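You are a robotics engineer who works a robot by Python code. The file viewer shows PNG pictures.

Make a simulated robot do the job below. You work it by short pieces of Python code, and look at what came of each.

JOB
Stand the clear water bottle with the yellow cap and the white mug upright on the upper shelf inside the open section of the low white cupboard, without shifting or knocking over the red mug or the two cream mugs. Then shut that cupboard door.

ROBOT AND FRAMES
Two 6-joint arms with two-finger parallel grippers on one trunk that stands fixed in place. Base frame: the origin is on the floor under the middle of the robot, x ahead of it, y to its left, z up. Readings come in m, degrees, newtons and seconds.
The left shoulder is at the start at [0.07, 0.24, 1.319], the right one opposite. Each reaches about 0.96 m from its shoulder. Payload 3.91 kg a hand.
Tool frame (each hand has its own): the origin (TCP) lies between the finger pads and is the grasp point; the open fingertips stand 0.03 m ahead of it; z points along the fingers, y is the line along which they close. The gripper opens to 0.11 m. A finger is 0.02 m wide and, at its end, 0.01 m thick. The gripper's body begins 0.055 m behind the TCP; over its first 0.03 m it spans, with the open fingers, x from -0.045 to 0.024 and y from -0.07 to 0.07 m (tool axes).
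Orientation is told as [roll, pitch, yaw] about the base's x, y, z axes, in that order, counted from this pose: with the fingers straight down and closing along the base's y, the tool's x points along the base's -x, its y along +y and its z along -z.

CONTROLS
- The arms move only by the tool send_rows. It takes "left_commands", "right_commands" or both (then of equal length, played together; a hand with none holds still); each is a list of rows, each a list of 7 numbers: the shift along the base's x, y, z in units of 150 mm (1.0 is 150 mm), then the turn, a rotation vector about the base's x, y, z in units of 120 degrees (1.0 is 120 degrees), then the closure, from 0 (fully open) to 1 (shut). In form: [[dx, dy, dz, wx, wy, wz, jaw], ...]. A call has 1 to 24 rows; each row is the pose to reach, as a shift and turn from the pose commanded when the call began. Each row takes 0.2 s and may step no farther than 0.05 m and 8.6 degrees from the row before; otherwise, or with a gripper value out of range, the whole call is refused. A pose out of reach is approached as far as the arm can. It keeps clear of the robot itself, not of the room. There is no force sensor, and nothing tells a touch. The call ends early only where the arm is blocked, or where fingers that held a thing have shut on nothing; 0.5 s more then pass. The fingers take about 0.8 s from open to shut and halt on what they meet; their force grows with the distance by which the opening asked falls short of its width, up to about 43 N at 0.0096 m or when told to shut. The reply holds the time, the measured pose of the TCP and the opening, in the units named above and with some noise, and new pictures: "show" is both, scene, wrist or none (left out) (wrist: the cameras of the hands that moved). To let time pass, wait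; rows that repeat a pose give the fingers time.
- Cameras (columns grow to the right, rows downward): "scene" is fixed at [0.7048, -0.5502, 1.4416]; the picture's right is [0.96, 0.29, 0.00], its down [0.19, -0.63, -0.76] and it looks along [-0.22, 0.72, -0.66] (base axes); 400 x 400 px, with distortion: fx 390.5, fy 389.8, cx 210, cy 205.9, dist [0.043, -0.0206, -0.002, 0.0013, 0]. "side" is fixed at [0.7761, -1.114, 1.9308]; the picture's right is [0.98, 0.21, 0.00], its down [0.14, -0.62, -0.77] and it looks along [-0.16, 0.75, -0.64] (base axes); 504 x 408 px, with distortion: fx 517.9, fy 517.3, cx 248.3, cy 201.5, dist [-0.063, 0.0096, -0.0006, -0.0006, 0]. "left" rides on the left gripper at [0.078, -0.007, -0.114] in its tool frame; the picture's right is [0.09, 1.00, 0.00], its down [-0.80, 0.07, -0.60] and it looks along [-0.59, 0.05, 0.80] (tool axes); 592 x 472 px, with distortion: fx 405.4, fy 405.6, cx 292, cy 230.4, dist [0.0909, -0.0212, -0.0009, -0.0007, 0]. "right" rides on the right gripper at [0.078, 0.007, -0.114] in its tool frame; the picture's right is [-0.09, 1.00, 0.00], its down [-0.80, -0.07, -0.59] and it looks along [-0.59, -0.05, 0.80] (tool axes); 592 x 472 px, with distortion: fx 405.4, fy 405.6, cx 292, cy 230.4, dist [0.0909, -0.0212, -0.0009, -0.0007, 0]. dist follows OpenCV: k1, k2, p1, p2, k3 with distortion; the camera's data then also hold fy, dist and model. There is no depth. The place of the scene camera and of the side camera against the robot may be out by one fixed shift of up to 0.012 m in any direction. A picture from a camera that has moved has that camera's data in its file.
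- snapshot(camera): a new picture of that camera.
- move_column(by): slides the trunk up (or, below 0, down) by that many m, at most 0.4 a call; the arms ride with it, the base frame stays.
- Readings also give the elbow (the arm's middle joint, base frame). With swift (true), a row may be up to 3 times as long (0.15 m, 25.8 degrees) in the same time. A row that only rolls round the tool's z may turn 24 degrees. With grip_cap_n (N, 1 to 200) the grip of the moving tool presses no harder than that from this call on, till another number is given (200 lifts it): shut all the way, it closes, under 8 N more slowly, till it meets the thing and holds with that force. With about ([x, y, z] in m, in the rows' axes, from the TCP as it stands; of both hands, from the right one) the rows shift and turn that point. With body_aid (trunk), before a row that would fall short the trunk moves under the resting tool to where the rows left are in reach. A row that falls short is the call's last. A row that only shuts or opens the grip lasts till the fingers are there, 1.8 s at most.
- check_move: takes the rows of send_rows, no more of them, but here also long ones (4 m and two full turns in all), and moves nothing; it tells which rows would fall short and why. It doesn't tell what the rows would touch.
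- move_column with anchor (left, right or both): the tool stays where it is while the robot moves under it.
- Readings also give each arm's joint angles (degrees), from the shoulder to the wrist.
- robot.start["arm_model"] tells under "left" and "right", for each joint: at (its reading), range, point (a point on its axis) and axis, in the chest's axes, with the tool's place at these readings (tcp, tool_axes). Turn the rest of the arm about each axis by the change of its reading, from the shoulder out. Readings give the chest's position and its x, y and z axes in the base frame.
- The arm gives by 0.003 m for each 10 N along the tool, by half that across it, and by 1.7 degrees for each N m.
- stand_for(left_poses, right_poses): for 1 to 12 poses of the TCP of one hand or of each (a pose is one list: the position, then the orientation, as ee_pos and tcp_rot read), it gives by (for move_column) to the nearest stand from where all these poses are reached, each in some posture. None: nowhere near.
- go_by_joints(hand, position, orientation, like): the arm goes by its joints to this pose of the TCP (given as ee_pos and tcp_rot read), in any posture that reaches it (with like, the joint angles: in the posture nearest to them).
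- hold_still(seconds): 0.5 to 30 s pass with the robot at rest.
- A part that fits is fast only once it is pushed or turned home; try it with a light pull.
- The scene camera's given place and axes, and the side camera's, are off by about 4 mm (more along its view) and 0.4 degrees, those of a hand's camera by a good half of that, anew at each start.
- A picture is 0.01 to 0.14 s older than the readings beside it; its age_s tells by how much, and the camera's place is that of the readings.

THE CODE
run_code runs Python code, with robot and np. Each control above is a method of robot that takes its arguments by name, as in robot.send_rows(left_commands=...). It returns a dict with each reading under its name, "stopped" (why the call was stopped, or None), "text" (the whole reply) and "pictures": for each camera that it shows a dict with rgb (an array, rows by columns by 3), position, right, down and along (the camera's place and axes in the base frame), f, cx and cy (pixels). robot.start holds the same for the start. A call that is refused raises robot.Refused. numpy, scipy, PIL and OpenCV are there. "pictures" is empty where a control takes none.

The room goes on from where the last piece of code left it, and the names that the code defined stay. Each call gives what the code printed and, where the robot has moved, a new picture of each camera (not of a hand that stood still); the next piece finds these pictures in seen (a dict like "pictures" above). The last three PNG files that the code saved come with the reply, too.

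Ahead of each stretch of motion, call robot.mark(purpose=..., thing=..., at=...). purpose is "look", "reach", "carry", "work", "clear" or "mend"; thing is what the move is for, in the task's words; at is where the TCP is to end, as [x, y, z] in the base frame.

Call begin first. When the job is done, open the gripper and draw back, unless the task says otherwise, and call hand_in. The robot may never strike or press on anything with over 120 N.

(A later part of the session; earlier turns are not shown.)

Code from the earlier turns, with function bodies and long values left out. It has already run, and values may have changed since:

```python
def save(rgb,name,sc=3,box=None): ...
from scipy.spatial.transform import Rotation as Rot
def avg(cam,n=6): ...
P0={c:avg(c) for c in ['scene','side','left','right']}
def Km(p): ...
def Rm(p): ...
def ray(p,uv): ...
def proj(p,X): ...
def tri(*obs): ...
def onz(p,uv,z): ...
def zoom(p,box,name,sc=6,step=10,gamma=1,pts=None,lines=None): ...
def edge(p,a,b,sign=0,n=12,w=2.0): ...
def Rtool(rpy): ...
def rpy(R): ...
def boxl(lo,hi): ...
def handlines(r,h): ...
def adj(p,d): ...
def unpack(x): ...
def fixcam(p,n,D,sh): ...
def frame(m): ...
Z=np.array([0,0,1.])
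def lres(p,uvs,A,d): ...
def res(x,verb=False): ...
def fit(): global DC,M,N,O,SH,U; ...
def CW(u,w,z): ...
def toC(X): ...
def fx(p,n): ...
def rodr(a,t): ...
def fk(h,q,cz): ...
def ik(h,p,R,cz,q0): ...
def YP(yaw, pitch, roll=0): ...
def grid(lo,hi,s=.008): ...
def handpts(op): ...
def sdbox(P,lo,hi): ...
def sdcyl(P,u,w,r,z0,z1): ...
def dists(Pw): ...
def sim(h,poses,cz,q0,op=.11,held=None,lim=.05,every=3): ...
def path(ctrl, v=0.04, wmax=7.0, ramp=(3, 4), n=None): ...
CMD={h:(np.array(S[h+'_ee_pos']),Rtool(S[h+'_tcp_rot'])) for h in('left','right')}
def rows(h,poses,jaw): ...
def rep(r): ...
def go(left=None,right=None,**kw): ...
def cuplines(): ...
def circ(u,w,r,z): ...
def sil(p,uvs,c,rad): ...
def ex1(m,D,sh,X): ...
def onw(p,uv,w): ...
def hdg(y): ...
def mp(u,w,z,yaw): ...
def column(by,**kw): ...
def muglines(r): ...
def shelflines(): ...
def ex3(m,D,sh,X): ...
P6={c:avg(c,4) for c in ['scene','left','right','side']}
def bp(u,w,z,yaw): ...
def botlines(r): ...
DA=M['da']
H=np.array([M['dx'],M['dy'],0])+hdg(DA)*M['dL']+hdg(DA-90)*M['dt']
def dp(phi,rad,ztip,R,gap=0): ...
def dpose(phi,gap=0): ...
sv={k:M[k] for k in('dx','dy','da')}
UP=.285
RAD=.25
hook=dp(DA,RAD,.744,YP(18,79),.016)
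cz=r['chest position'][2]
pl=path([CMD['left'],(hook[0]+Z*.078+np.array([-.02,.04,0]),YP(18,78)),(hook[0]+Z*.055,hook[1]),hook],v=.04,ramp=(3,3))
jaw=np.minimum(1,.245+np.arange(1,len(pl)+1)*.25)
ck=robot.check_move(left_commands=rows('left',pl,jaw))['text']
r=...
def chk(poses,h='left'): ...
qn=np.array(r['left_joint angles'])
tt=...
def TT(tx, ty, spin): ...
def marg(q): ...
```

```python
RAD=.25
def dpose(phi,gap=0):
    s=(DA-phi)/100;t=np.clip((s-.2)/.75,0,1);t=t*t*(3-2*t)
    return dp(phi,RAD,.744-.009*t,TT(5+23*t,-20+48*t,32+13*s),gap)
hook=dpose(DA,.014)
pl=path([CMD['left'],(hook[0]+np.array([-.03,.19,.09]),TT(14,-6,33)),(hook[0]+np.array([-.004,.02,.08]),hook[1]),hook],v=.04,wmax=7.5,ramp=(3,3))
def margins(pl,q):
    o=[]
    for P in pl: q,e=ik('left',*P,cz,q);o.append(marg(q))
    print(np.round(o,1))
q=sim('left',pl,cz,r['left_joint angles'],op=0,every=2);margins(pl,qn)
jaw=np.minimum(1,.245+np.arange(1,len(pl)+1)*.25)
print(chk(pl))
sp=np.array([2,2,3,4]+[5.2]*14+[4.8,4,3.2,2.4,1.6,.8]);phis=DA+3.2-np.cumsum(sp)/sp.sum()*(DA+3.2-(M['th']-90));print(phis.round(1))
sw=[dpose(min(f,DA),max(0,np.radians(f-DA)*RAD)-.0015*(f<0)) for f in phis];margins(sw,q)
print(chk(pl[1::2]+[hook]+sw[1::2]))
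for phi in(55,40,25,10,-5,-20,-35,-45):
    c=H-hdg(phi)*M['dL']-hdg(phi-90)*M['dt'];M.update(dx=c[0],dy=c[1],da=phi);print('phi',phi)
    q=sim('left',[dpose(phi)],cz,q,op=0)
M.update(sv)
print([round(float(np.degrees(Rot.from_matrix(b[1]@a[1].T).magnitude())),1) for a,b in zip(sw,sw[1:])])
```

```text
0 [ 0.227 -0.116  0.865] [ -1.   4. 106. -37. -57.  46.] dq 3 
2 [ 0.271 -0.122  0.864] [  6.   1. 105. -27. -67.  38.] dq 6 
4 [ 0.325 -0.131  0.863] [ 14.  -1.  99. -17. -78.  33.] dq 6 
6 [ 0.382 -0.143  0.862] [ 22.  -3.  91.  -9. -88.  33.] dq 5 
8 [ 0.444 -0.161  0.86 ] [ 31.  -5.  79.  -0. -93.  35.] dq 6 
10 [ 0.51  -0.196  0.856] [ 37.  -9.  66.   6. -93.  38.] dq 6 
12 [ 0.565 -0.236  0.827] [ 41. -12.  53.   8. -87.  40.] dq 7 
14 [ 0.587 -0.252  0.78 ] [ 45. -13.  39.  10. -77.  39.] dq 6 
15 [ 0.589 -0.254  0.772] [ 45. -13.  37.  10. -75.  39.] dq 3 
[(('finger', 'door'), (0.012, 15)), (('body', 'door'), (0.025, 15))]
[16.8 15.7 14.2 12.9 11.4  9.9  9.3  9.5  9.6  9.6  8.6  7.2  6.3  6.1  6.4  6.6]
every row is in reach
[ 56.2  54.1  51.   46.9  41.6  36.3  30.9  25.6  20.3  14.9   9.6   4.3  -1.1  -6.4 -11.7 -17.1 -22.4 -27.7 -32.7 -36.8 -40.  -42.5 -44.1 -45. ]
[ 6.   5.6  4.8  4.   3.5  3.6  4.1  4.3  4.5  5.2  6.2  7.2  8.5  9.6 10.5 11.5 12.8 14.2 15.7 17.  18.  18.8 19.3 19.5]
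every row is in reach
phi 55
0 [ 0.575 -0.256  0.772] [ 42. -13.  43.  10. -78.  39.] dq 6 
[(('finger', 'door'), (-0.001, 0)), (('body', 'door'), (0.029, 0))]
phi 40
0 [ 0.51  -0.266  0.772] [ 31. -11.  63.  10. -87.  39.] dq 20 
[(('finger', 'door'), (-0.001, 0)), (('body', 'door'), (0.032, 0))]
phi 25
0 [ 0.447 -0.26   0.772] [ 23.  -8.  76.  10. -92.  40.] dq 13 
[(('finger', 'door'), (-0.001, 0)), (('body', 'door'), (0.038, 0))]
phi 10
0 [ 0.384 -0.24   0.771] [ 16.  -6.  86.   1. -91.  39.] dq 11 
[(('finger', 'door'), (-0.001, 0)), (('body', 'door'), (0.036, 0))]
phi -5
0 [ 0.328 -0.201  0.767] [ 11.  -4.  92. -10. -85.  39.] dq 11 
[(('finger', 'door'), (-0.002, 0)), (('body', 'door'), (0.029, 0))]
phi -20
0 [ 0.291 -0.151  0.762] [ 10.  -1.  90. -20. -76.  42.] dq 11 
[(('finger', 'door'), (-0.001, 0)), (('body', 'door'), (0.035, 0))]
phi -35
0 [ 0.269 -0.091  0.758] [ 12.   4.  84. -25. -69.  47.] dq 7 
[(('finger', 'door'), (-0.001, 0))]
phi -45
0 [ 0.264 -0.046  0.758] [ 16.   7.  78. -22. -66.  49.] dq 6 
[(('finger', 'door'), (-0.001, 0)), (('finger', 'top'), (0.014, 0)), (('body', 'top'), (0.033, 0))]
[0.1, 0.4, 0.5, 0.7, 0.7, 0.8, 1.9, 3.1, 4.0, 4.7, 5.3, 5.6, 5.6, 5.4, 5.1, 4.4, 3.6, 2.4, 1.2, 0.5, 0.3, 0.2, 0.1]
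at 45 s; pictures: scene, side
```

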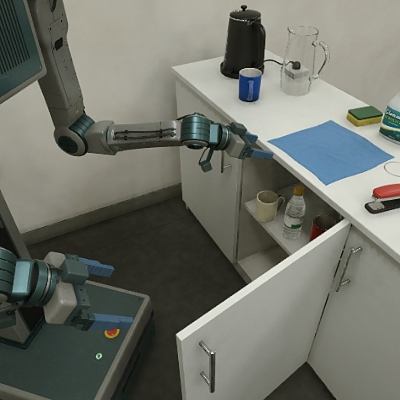

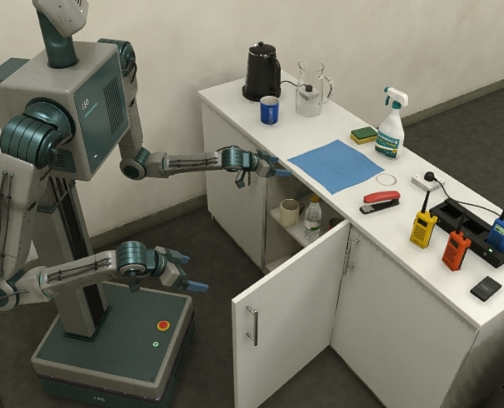

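```python
robot.mark(purpose='reach',thing='cupboard door',at=[float(x) for x in hook[0]])
r=go(left=(pl,jaw))
P11={c:avg(c,3) for c in ['scene','side']}
zoom(fx(P11['scene'],'scene'),(200,130,380,330),'a.png',5,gamma=.8)
print(chk(sw))
```

```text
stopped None t 49.1 chest [0.0035, -0.002, 1.2828]
left [0.729, 0.0114, 0.7726] C [ 0.5876 -0.2555  0.7726] err [-0.0025 -0.0002  0.0005] [ 0.2 -0.   0.1] open 0.0 [43.9, -13.6, 0.0, 39.3, 9.1, -75.8, 39.2]
right [0.4189, -0.2123, 0.8943] C [ 0.5262 -0.633   0.8943] err [-0.0011 -0.0023 -0.0007] [-0.1  0.1 -0.2] open 0.1097 [-17.1, 20.3, 0.0, 130.5, 43.1, -67.2, -28.3]
every row is in reach
at 49 s; pictures: scene, left, side, a.png
```

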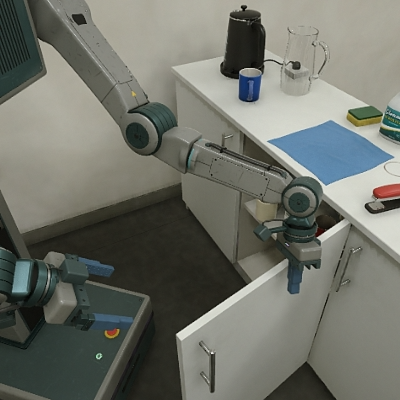

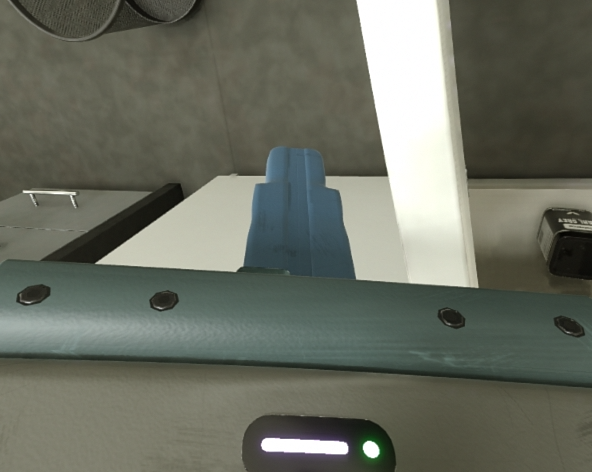

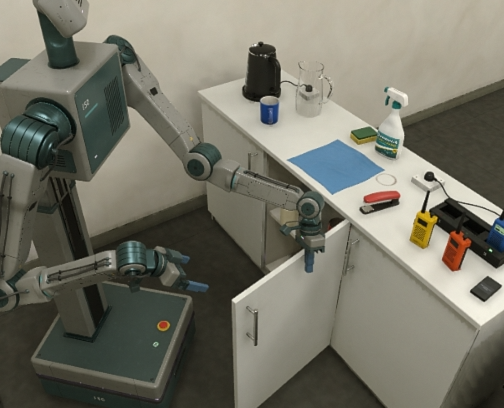

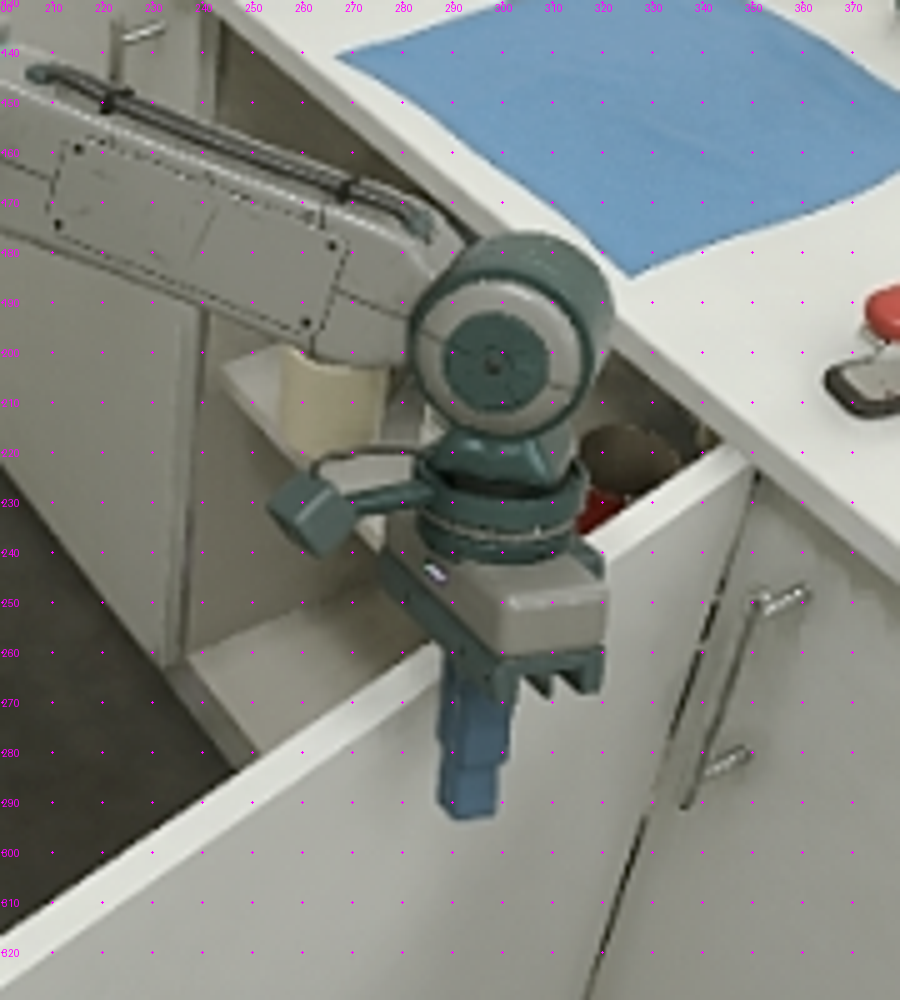

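```python
A,B=fx(P6['scene'],'scene'),fx(P6['side'],'side')
X,e=tri((A,(151,297)),(B,(191.5,297.5)));print(X,e,np.linalg.norm((X-H)[:2]))
print(onz(B,(156,386),X[2]))
arc=[np.array([H-hdg(f)*.522+Z*z for f in np.linspace(55,-45,30)]) for z in(.076,X[2])]
zoom(B,(100,200,360,408),'a.png',4,step=20,gamma=.7,lines=arc)
```

```text
[0.2468 0.2306 0.2267] [array([-0.1, -0.2]), array([0.1, 0.1])] 0.5966979490891403
[ 0.2405 -0.1966  0.2267]
at 49 s; pictures: a.png
```

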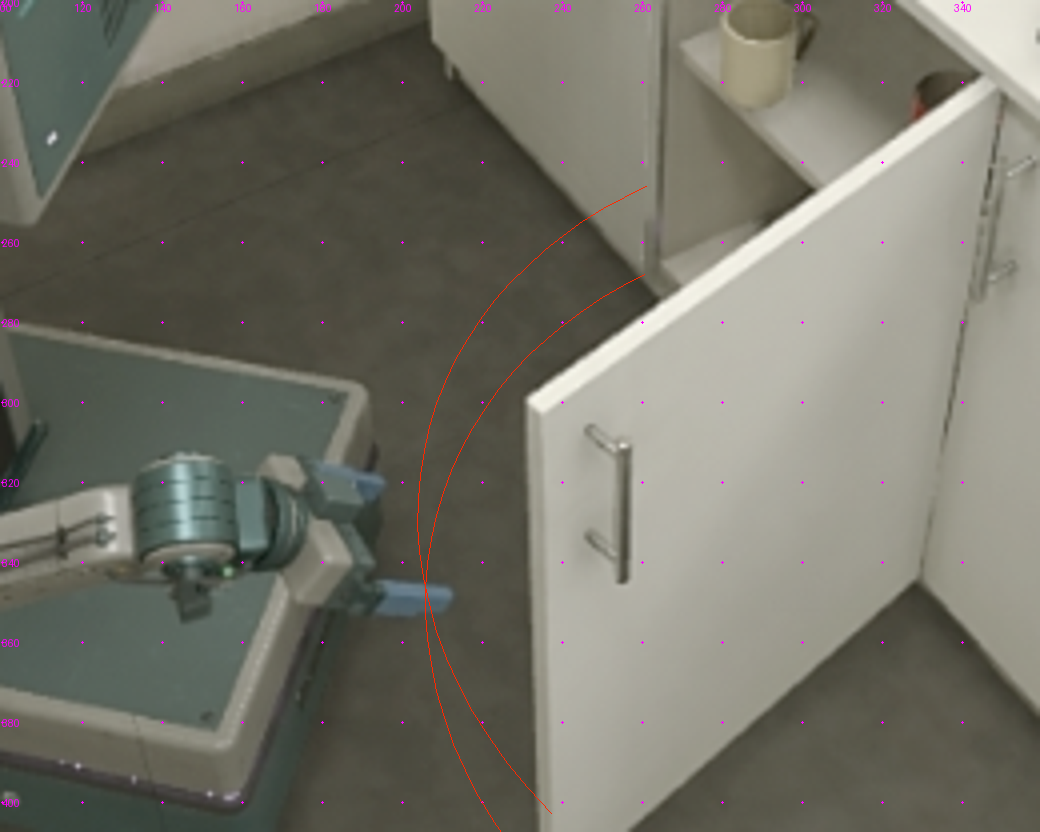

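```python
robot.mark(purpose='work',thing='cupboard door',at=[float(x) for x in sw[-1][0]])
r=go(left=(sw,1))
P12={c:avg(c,5) for c in ['scene','side','right','left']};S12=r
def doorlines(phi):
    e=H-hdg(phi)*M['dL'];hh=H-hdg(phi)*(M['dL']-M['ha'])+hdg(phi-90)*(M['hb']-M['dt'])
    return [np.linspace(e+Z*M['dzb'],e+Z*M['dzt'],10),np.linspace(e+Z*M['dzb'],H+Z*M['dzb'],10),np.linspace(hh+Z*M['hz0'],hh+Z*M['hz1'],4)]
zoom(fx(P12['scene'],'scene'),(190,100,370,380),'a.png',4.5,gamma=.8)
zoom(fx(P12['scene'],'scene'),(200,110,300,290),'b.png',7,gamma=.8,lines=doorlines(M['th']-90))
```

```text
stopped None t 55.0 chest [0.0023, -0.0011, 1.283]
left [0.6477, 0.3881, 0.76] C [ 0.2639 -0.0464  0.76  ] err [-0.0015 -0.0011  0.0019] [ 0.3  0.4 -0.3] open 0.0 [16.0, 7.1, 0.0, 78.6, -21.9, -66.7, 48.1]
right [0.4185, -0.2104, 0.8947] C [ 0.5246 -0.6319  0.8947] err [-0.0015 -0.0004 -0.0003] [-0.2  0.1 -0.3] open 0.1097 [-17.1, 20.3, 0.0, 130.4, 43.1, -67.2, -28.3]
at 55 s; pictures: scene, left, side, a.png, b.png
```

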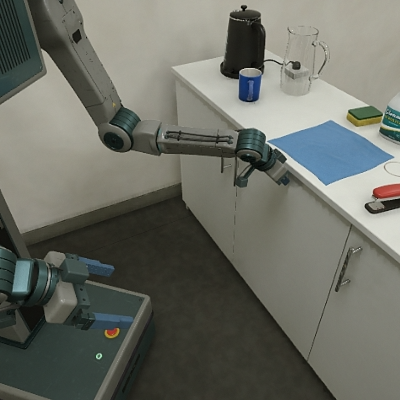

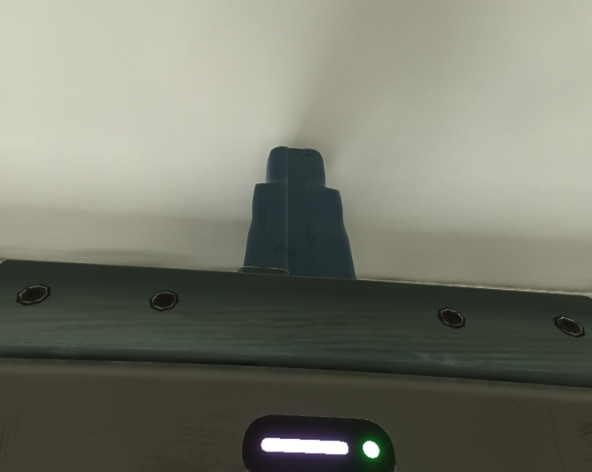

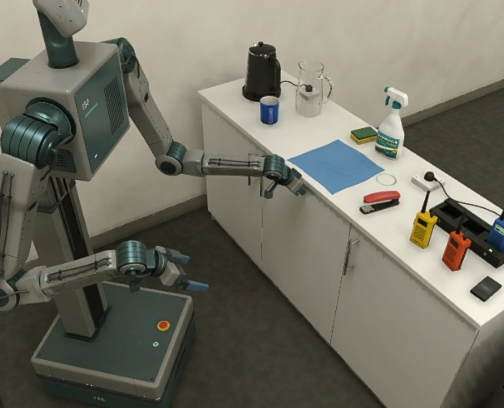

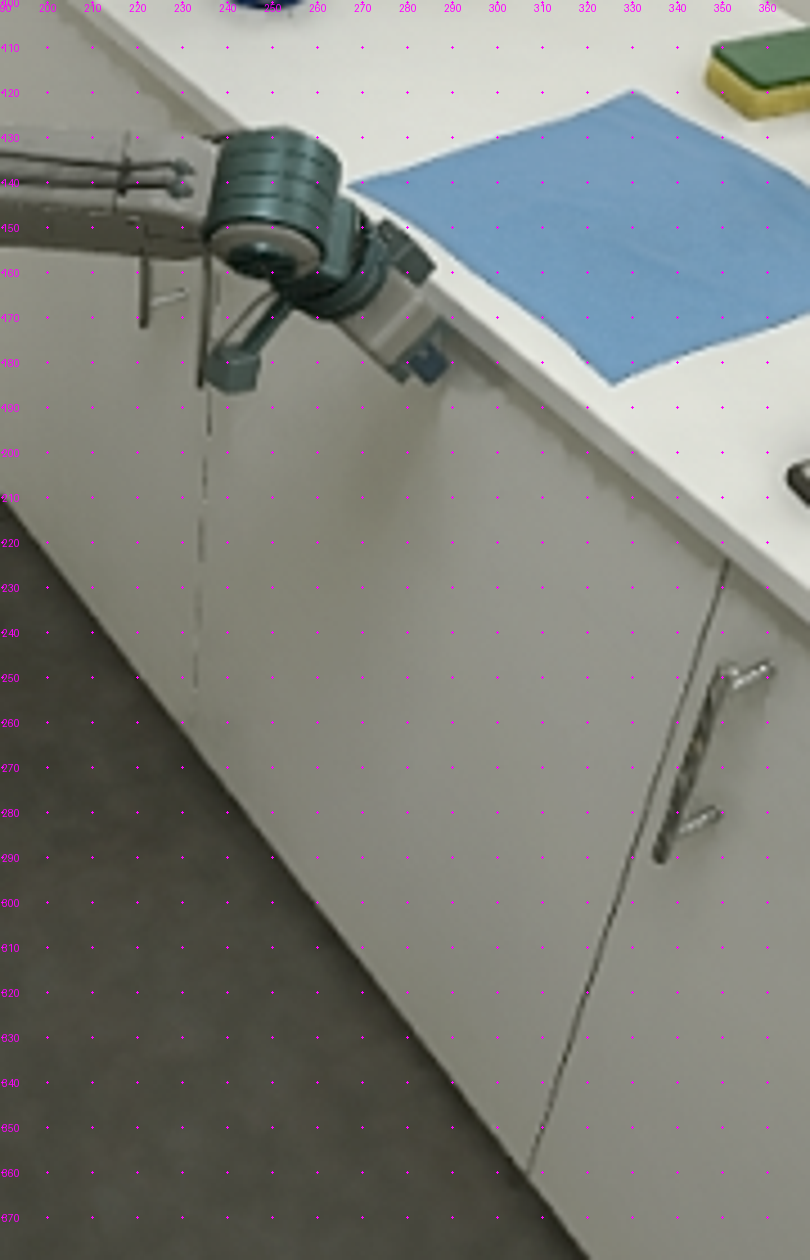

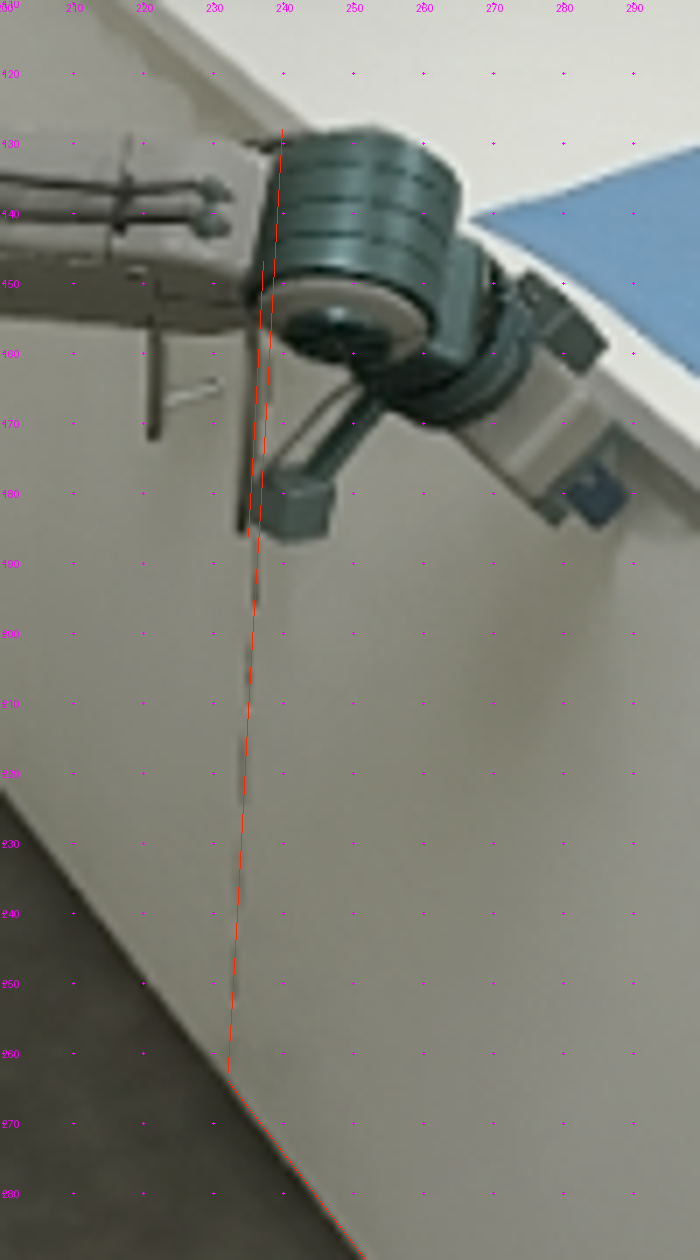

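```python
p,R=CMD['left']
pl=path([CMD['left'],(p-N*.15-U*.03+Z*.08,R)],v=.04,ramp=(2,3))
jaw=np.clip(1.3-.3*np.arange(1,len(pl)+1),0,1)
print(chk(pl),jaw)
robot.mark(purpose='clear',thing='cupboard door',at=[float(x) for x in pl[-1][0]])
r=go(left=(pl,jaw))
P13={c:avg(c,4) for c in ['scene','side']}
zoom(P13['scene'],(160,0,400,400),'a.png',3,step=50,gamma=.8)
e=[edge(P13['scene'],a,b,-1,n=4,w=3) for a,b in(((205,229),(229,260)),((236,269),(260,300)))]
for v in e: print([round(float(toC(onz(fx(P13['scene'],'scene'),q_,M['dzb']))[1]),4) for q_ in v])
d=np.abs(P13['side']['rgb'].astype(int)-P0['side']['rgb']).clip(0,85)*3;save(d.astype(np.uint8),'b.png',2)
```

```text
every row is in reach [1.  0.7 0.4 0.1 0.  0.  0. ]
stopped None t 56.8 chest [0.0016, -0.0013, 1.2819]
left [0.5188, 0.3021, 0.839] C [ 0.2335 -0.1984  0.839 ] err [-0.0032 -0.0021  0.0009] [ 0.  -0.1  0. ] open 0.1098 [-0.1, -4.4, 0.0, 111.3, -31.0, -80.9, 40.4]
right [0.4185, -0.2107, 0.8946] C [ 0.5248 -0.6321  0.8946] err [-0.0015 -0.0007 -0.0004] [-0.1  0.1 -0.2] open 0.1097 [-17.0, 20.2, 0.0, 130.4, 43.1, -67.3, -28.3]
[-0.0211, -0.0215, -0.0218, -0.0206]
[-0.0213, -0.0207, -0.021, -0.0214]
at 57 s; pictures: scene, left, side, a.png, b.png
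```

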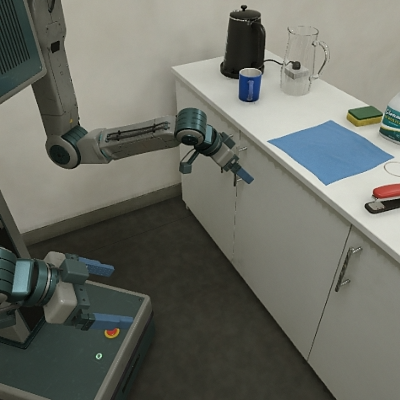

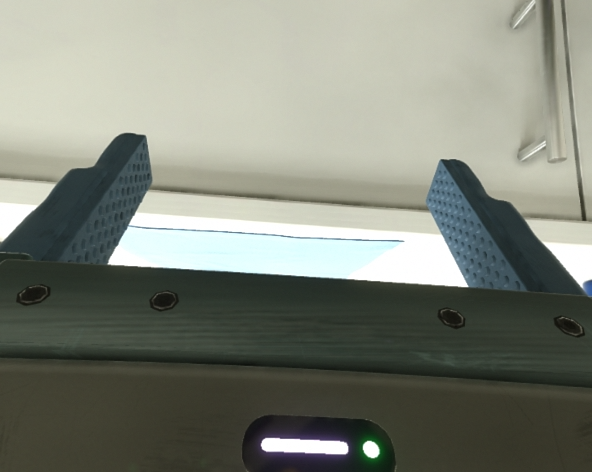

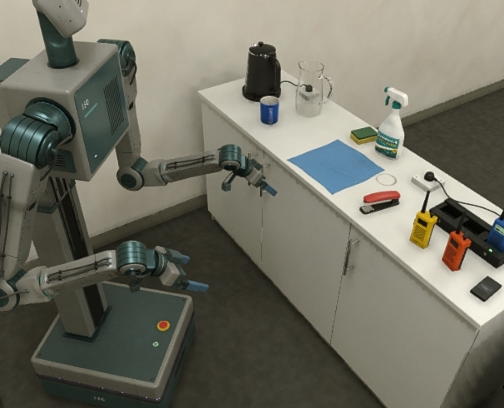

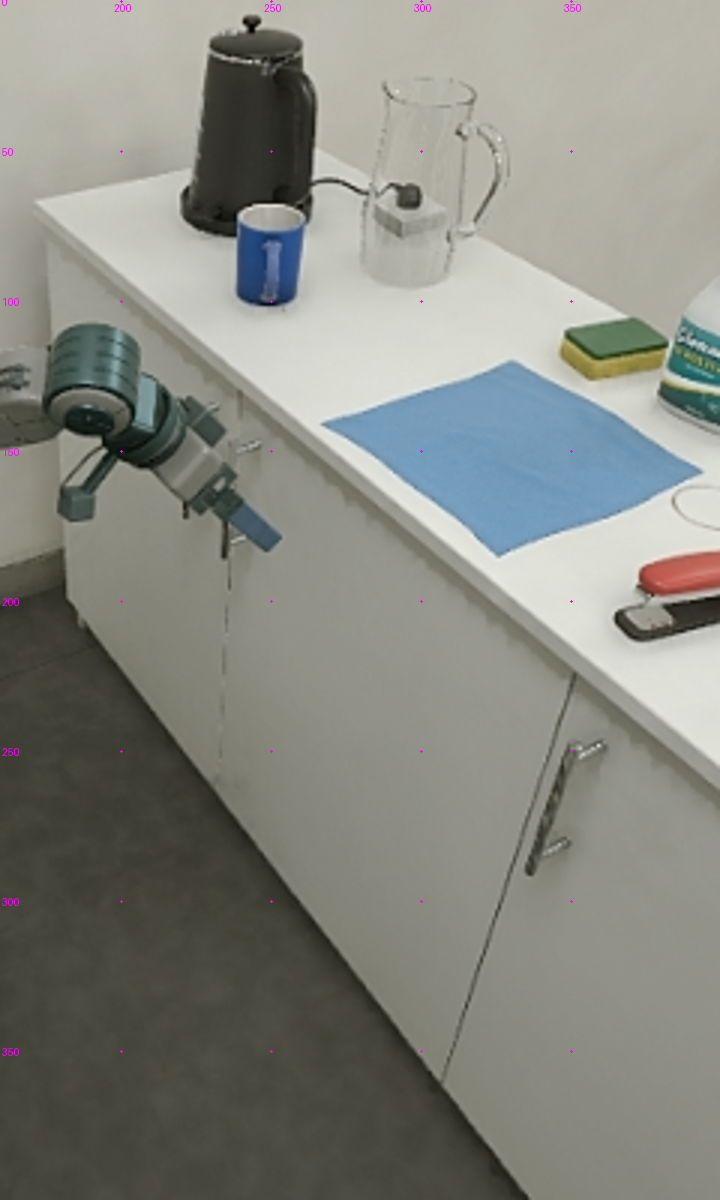

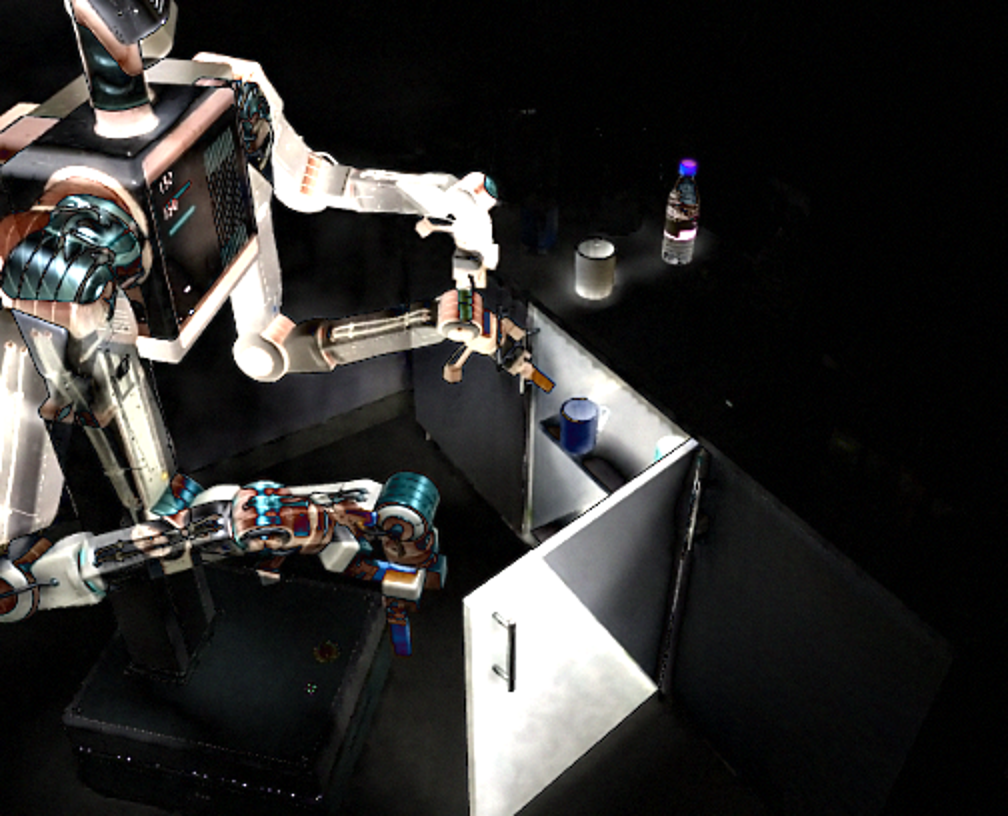

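Request:
hand_in()

```text
Handed in.
```

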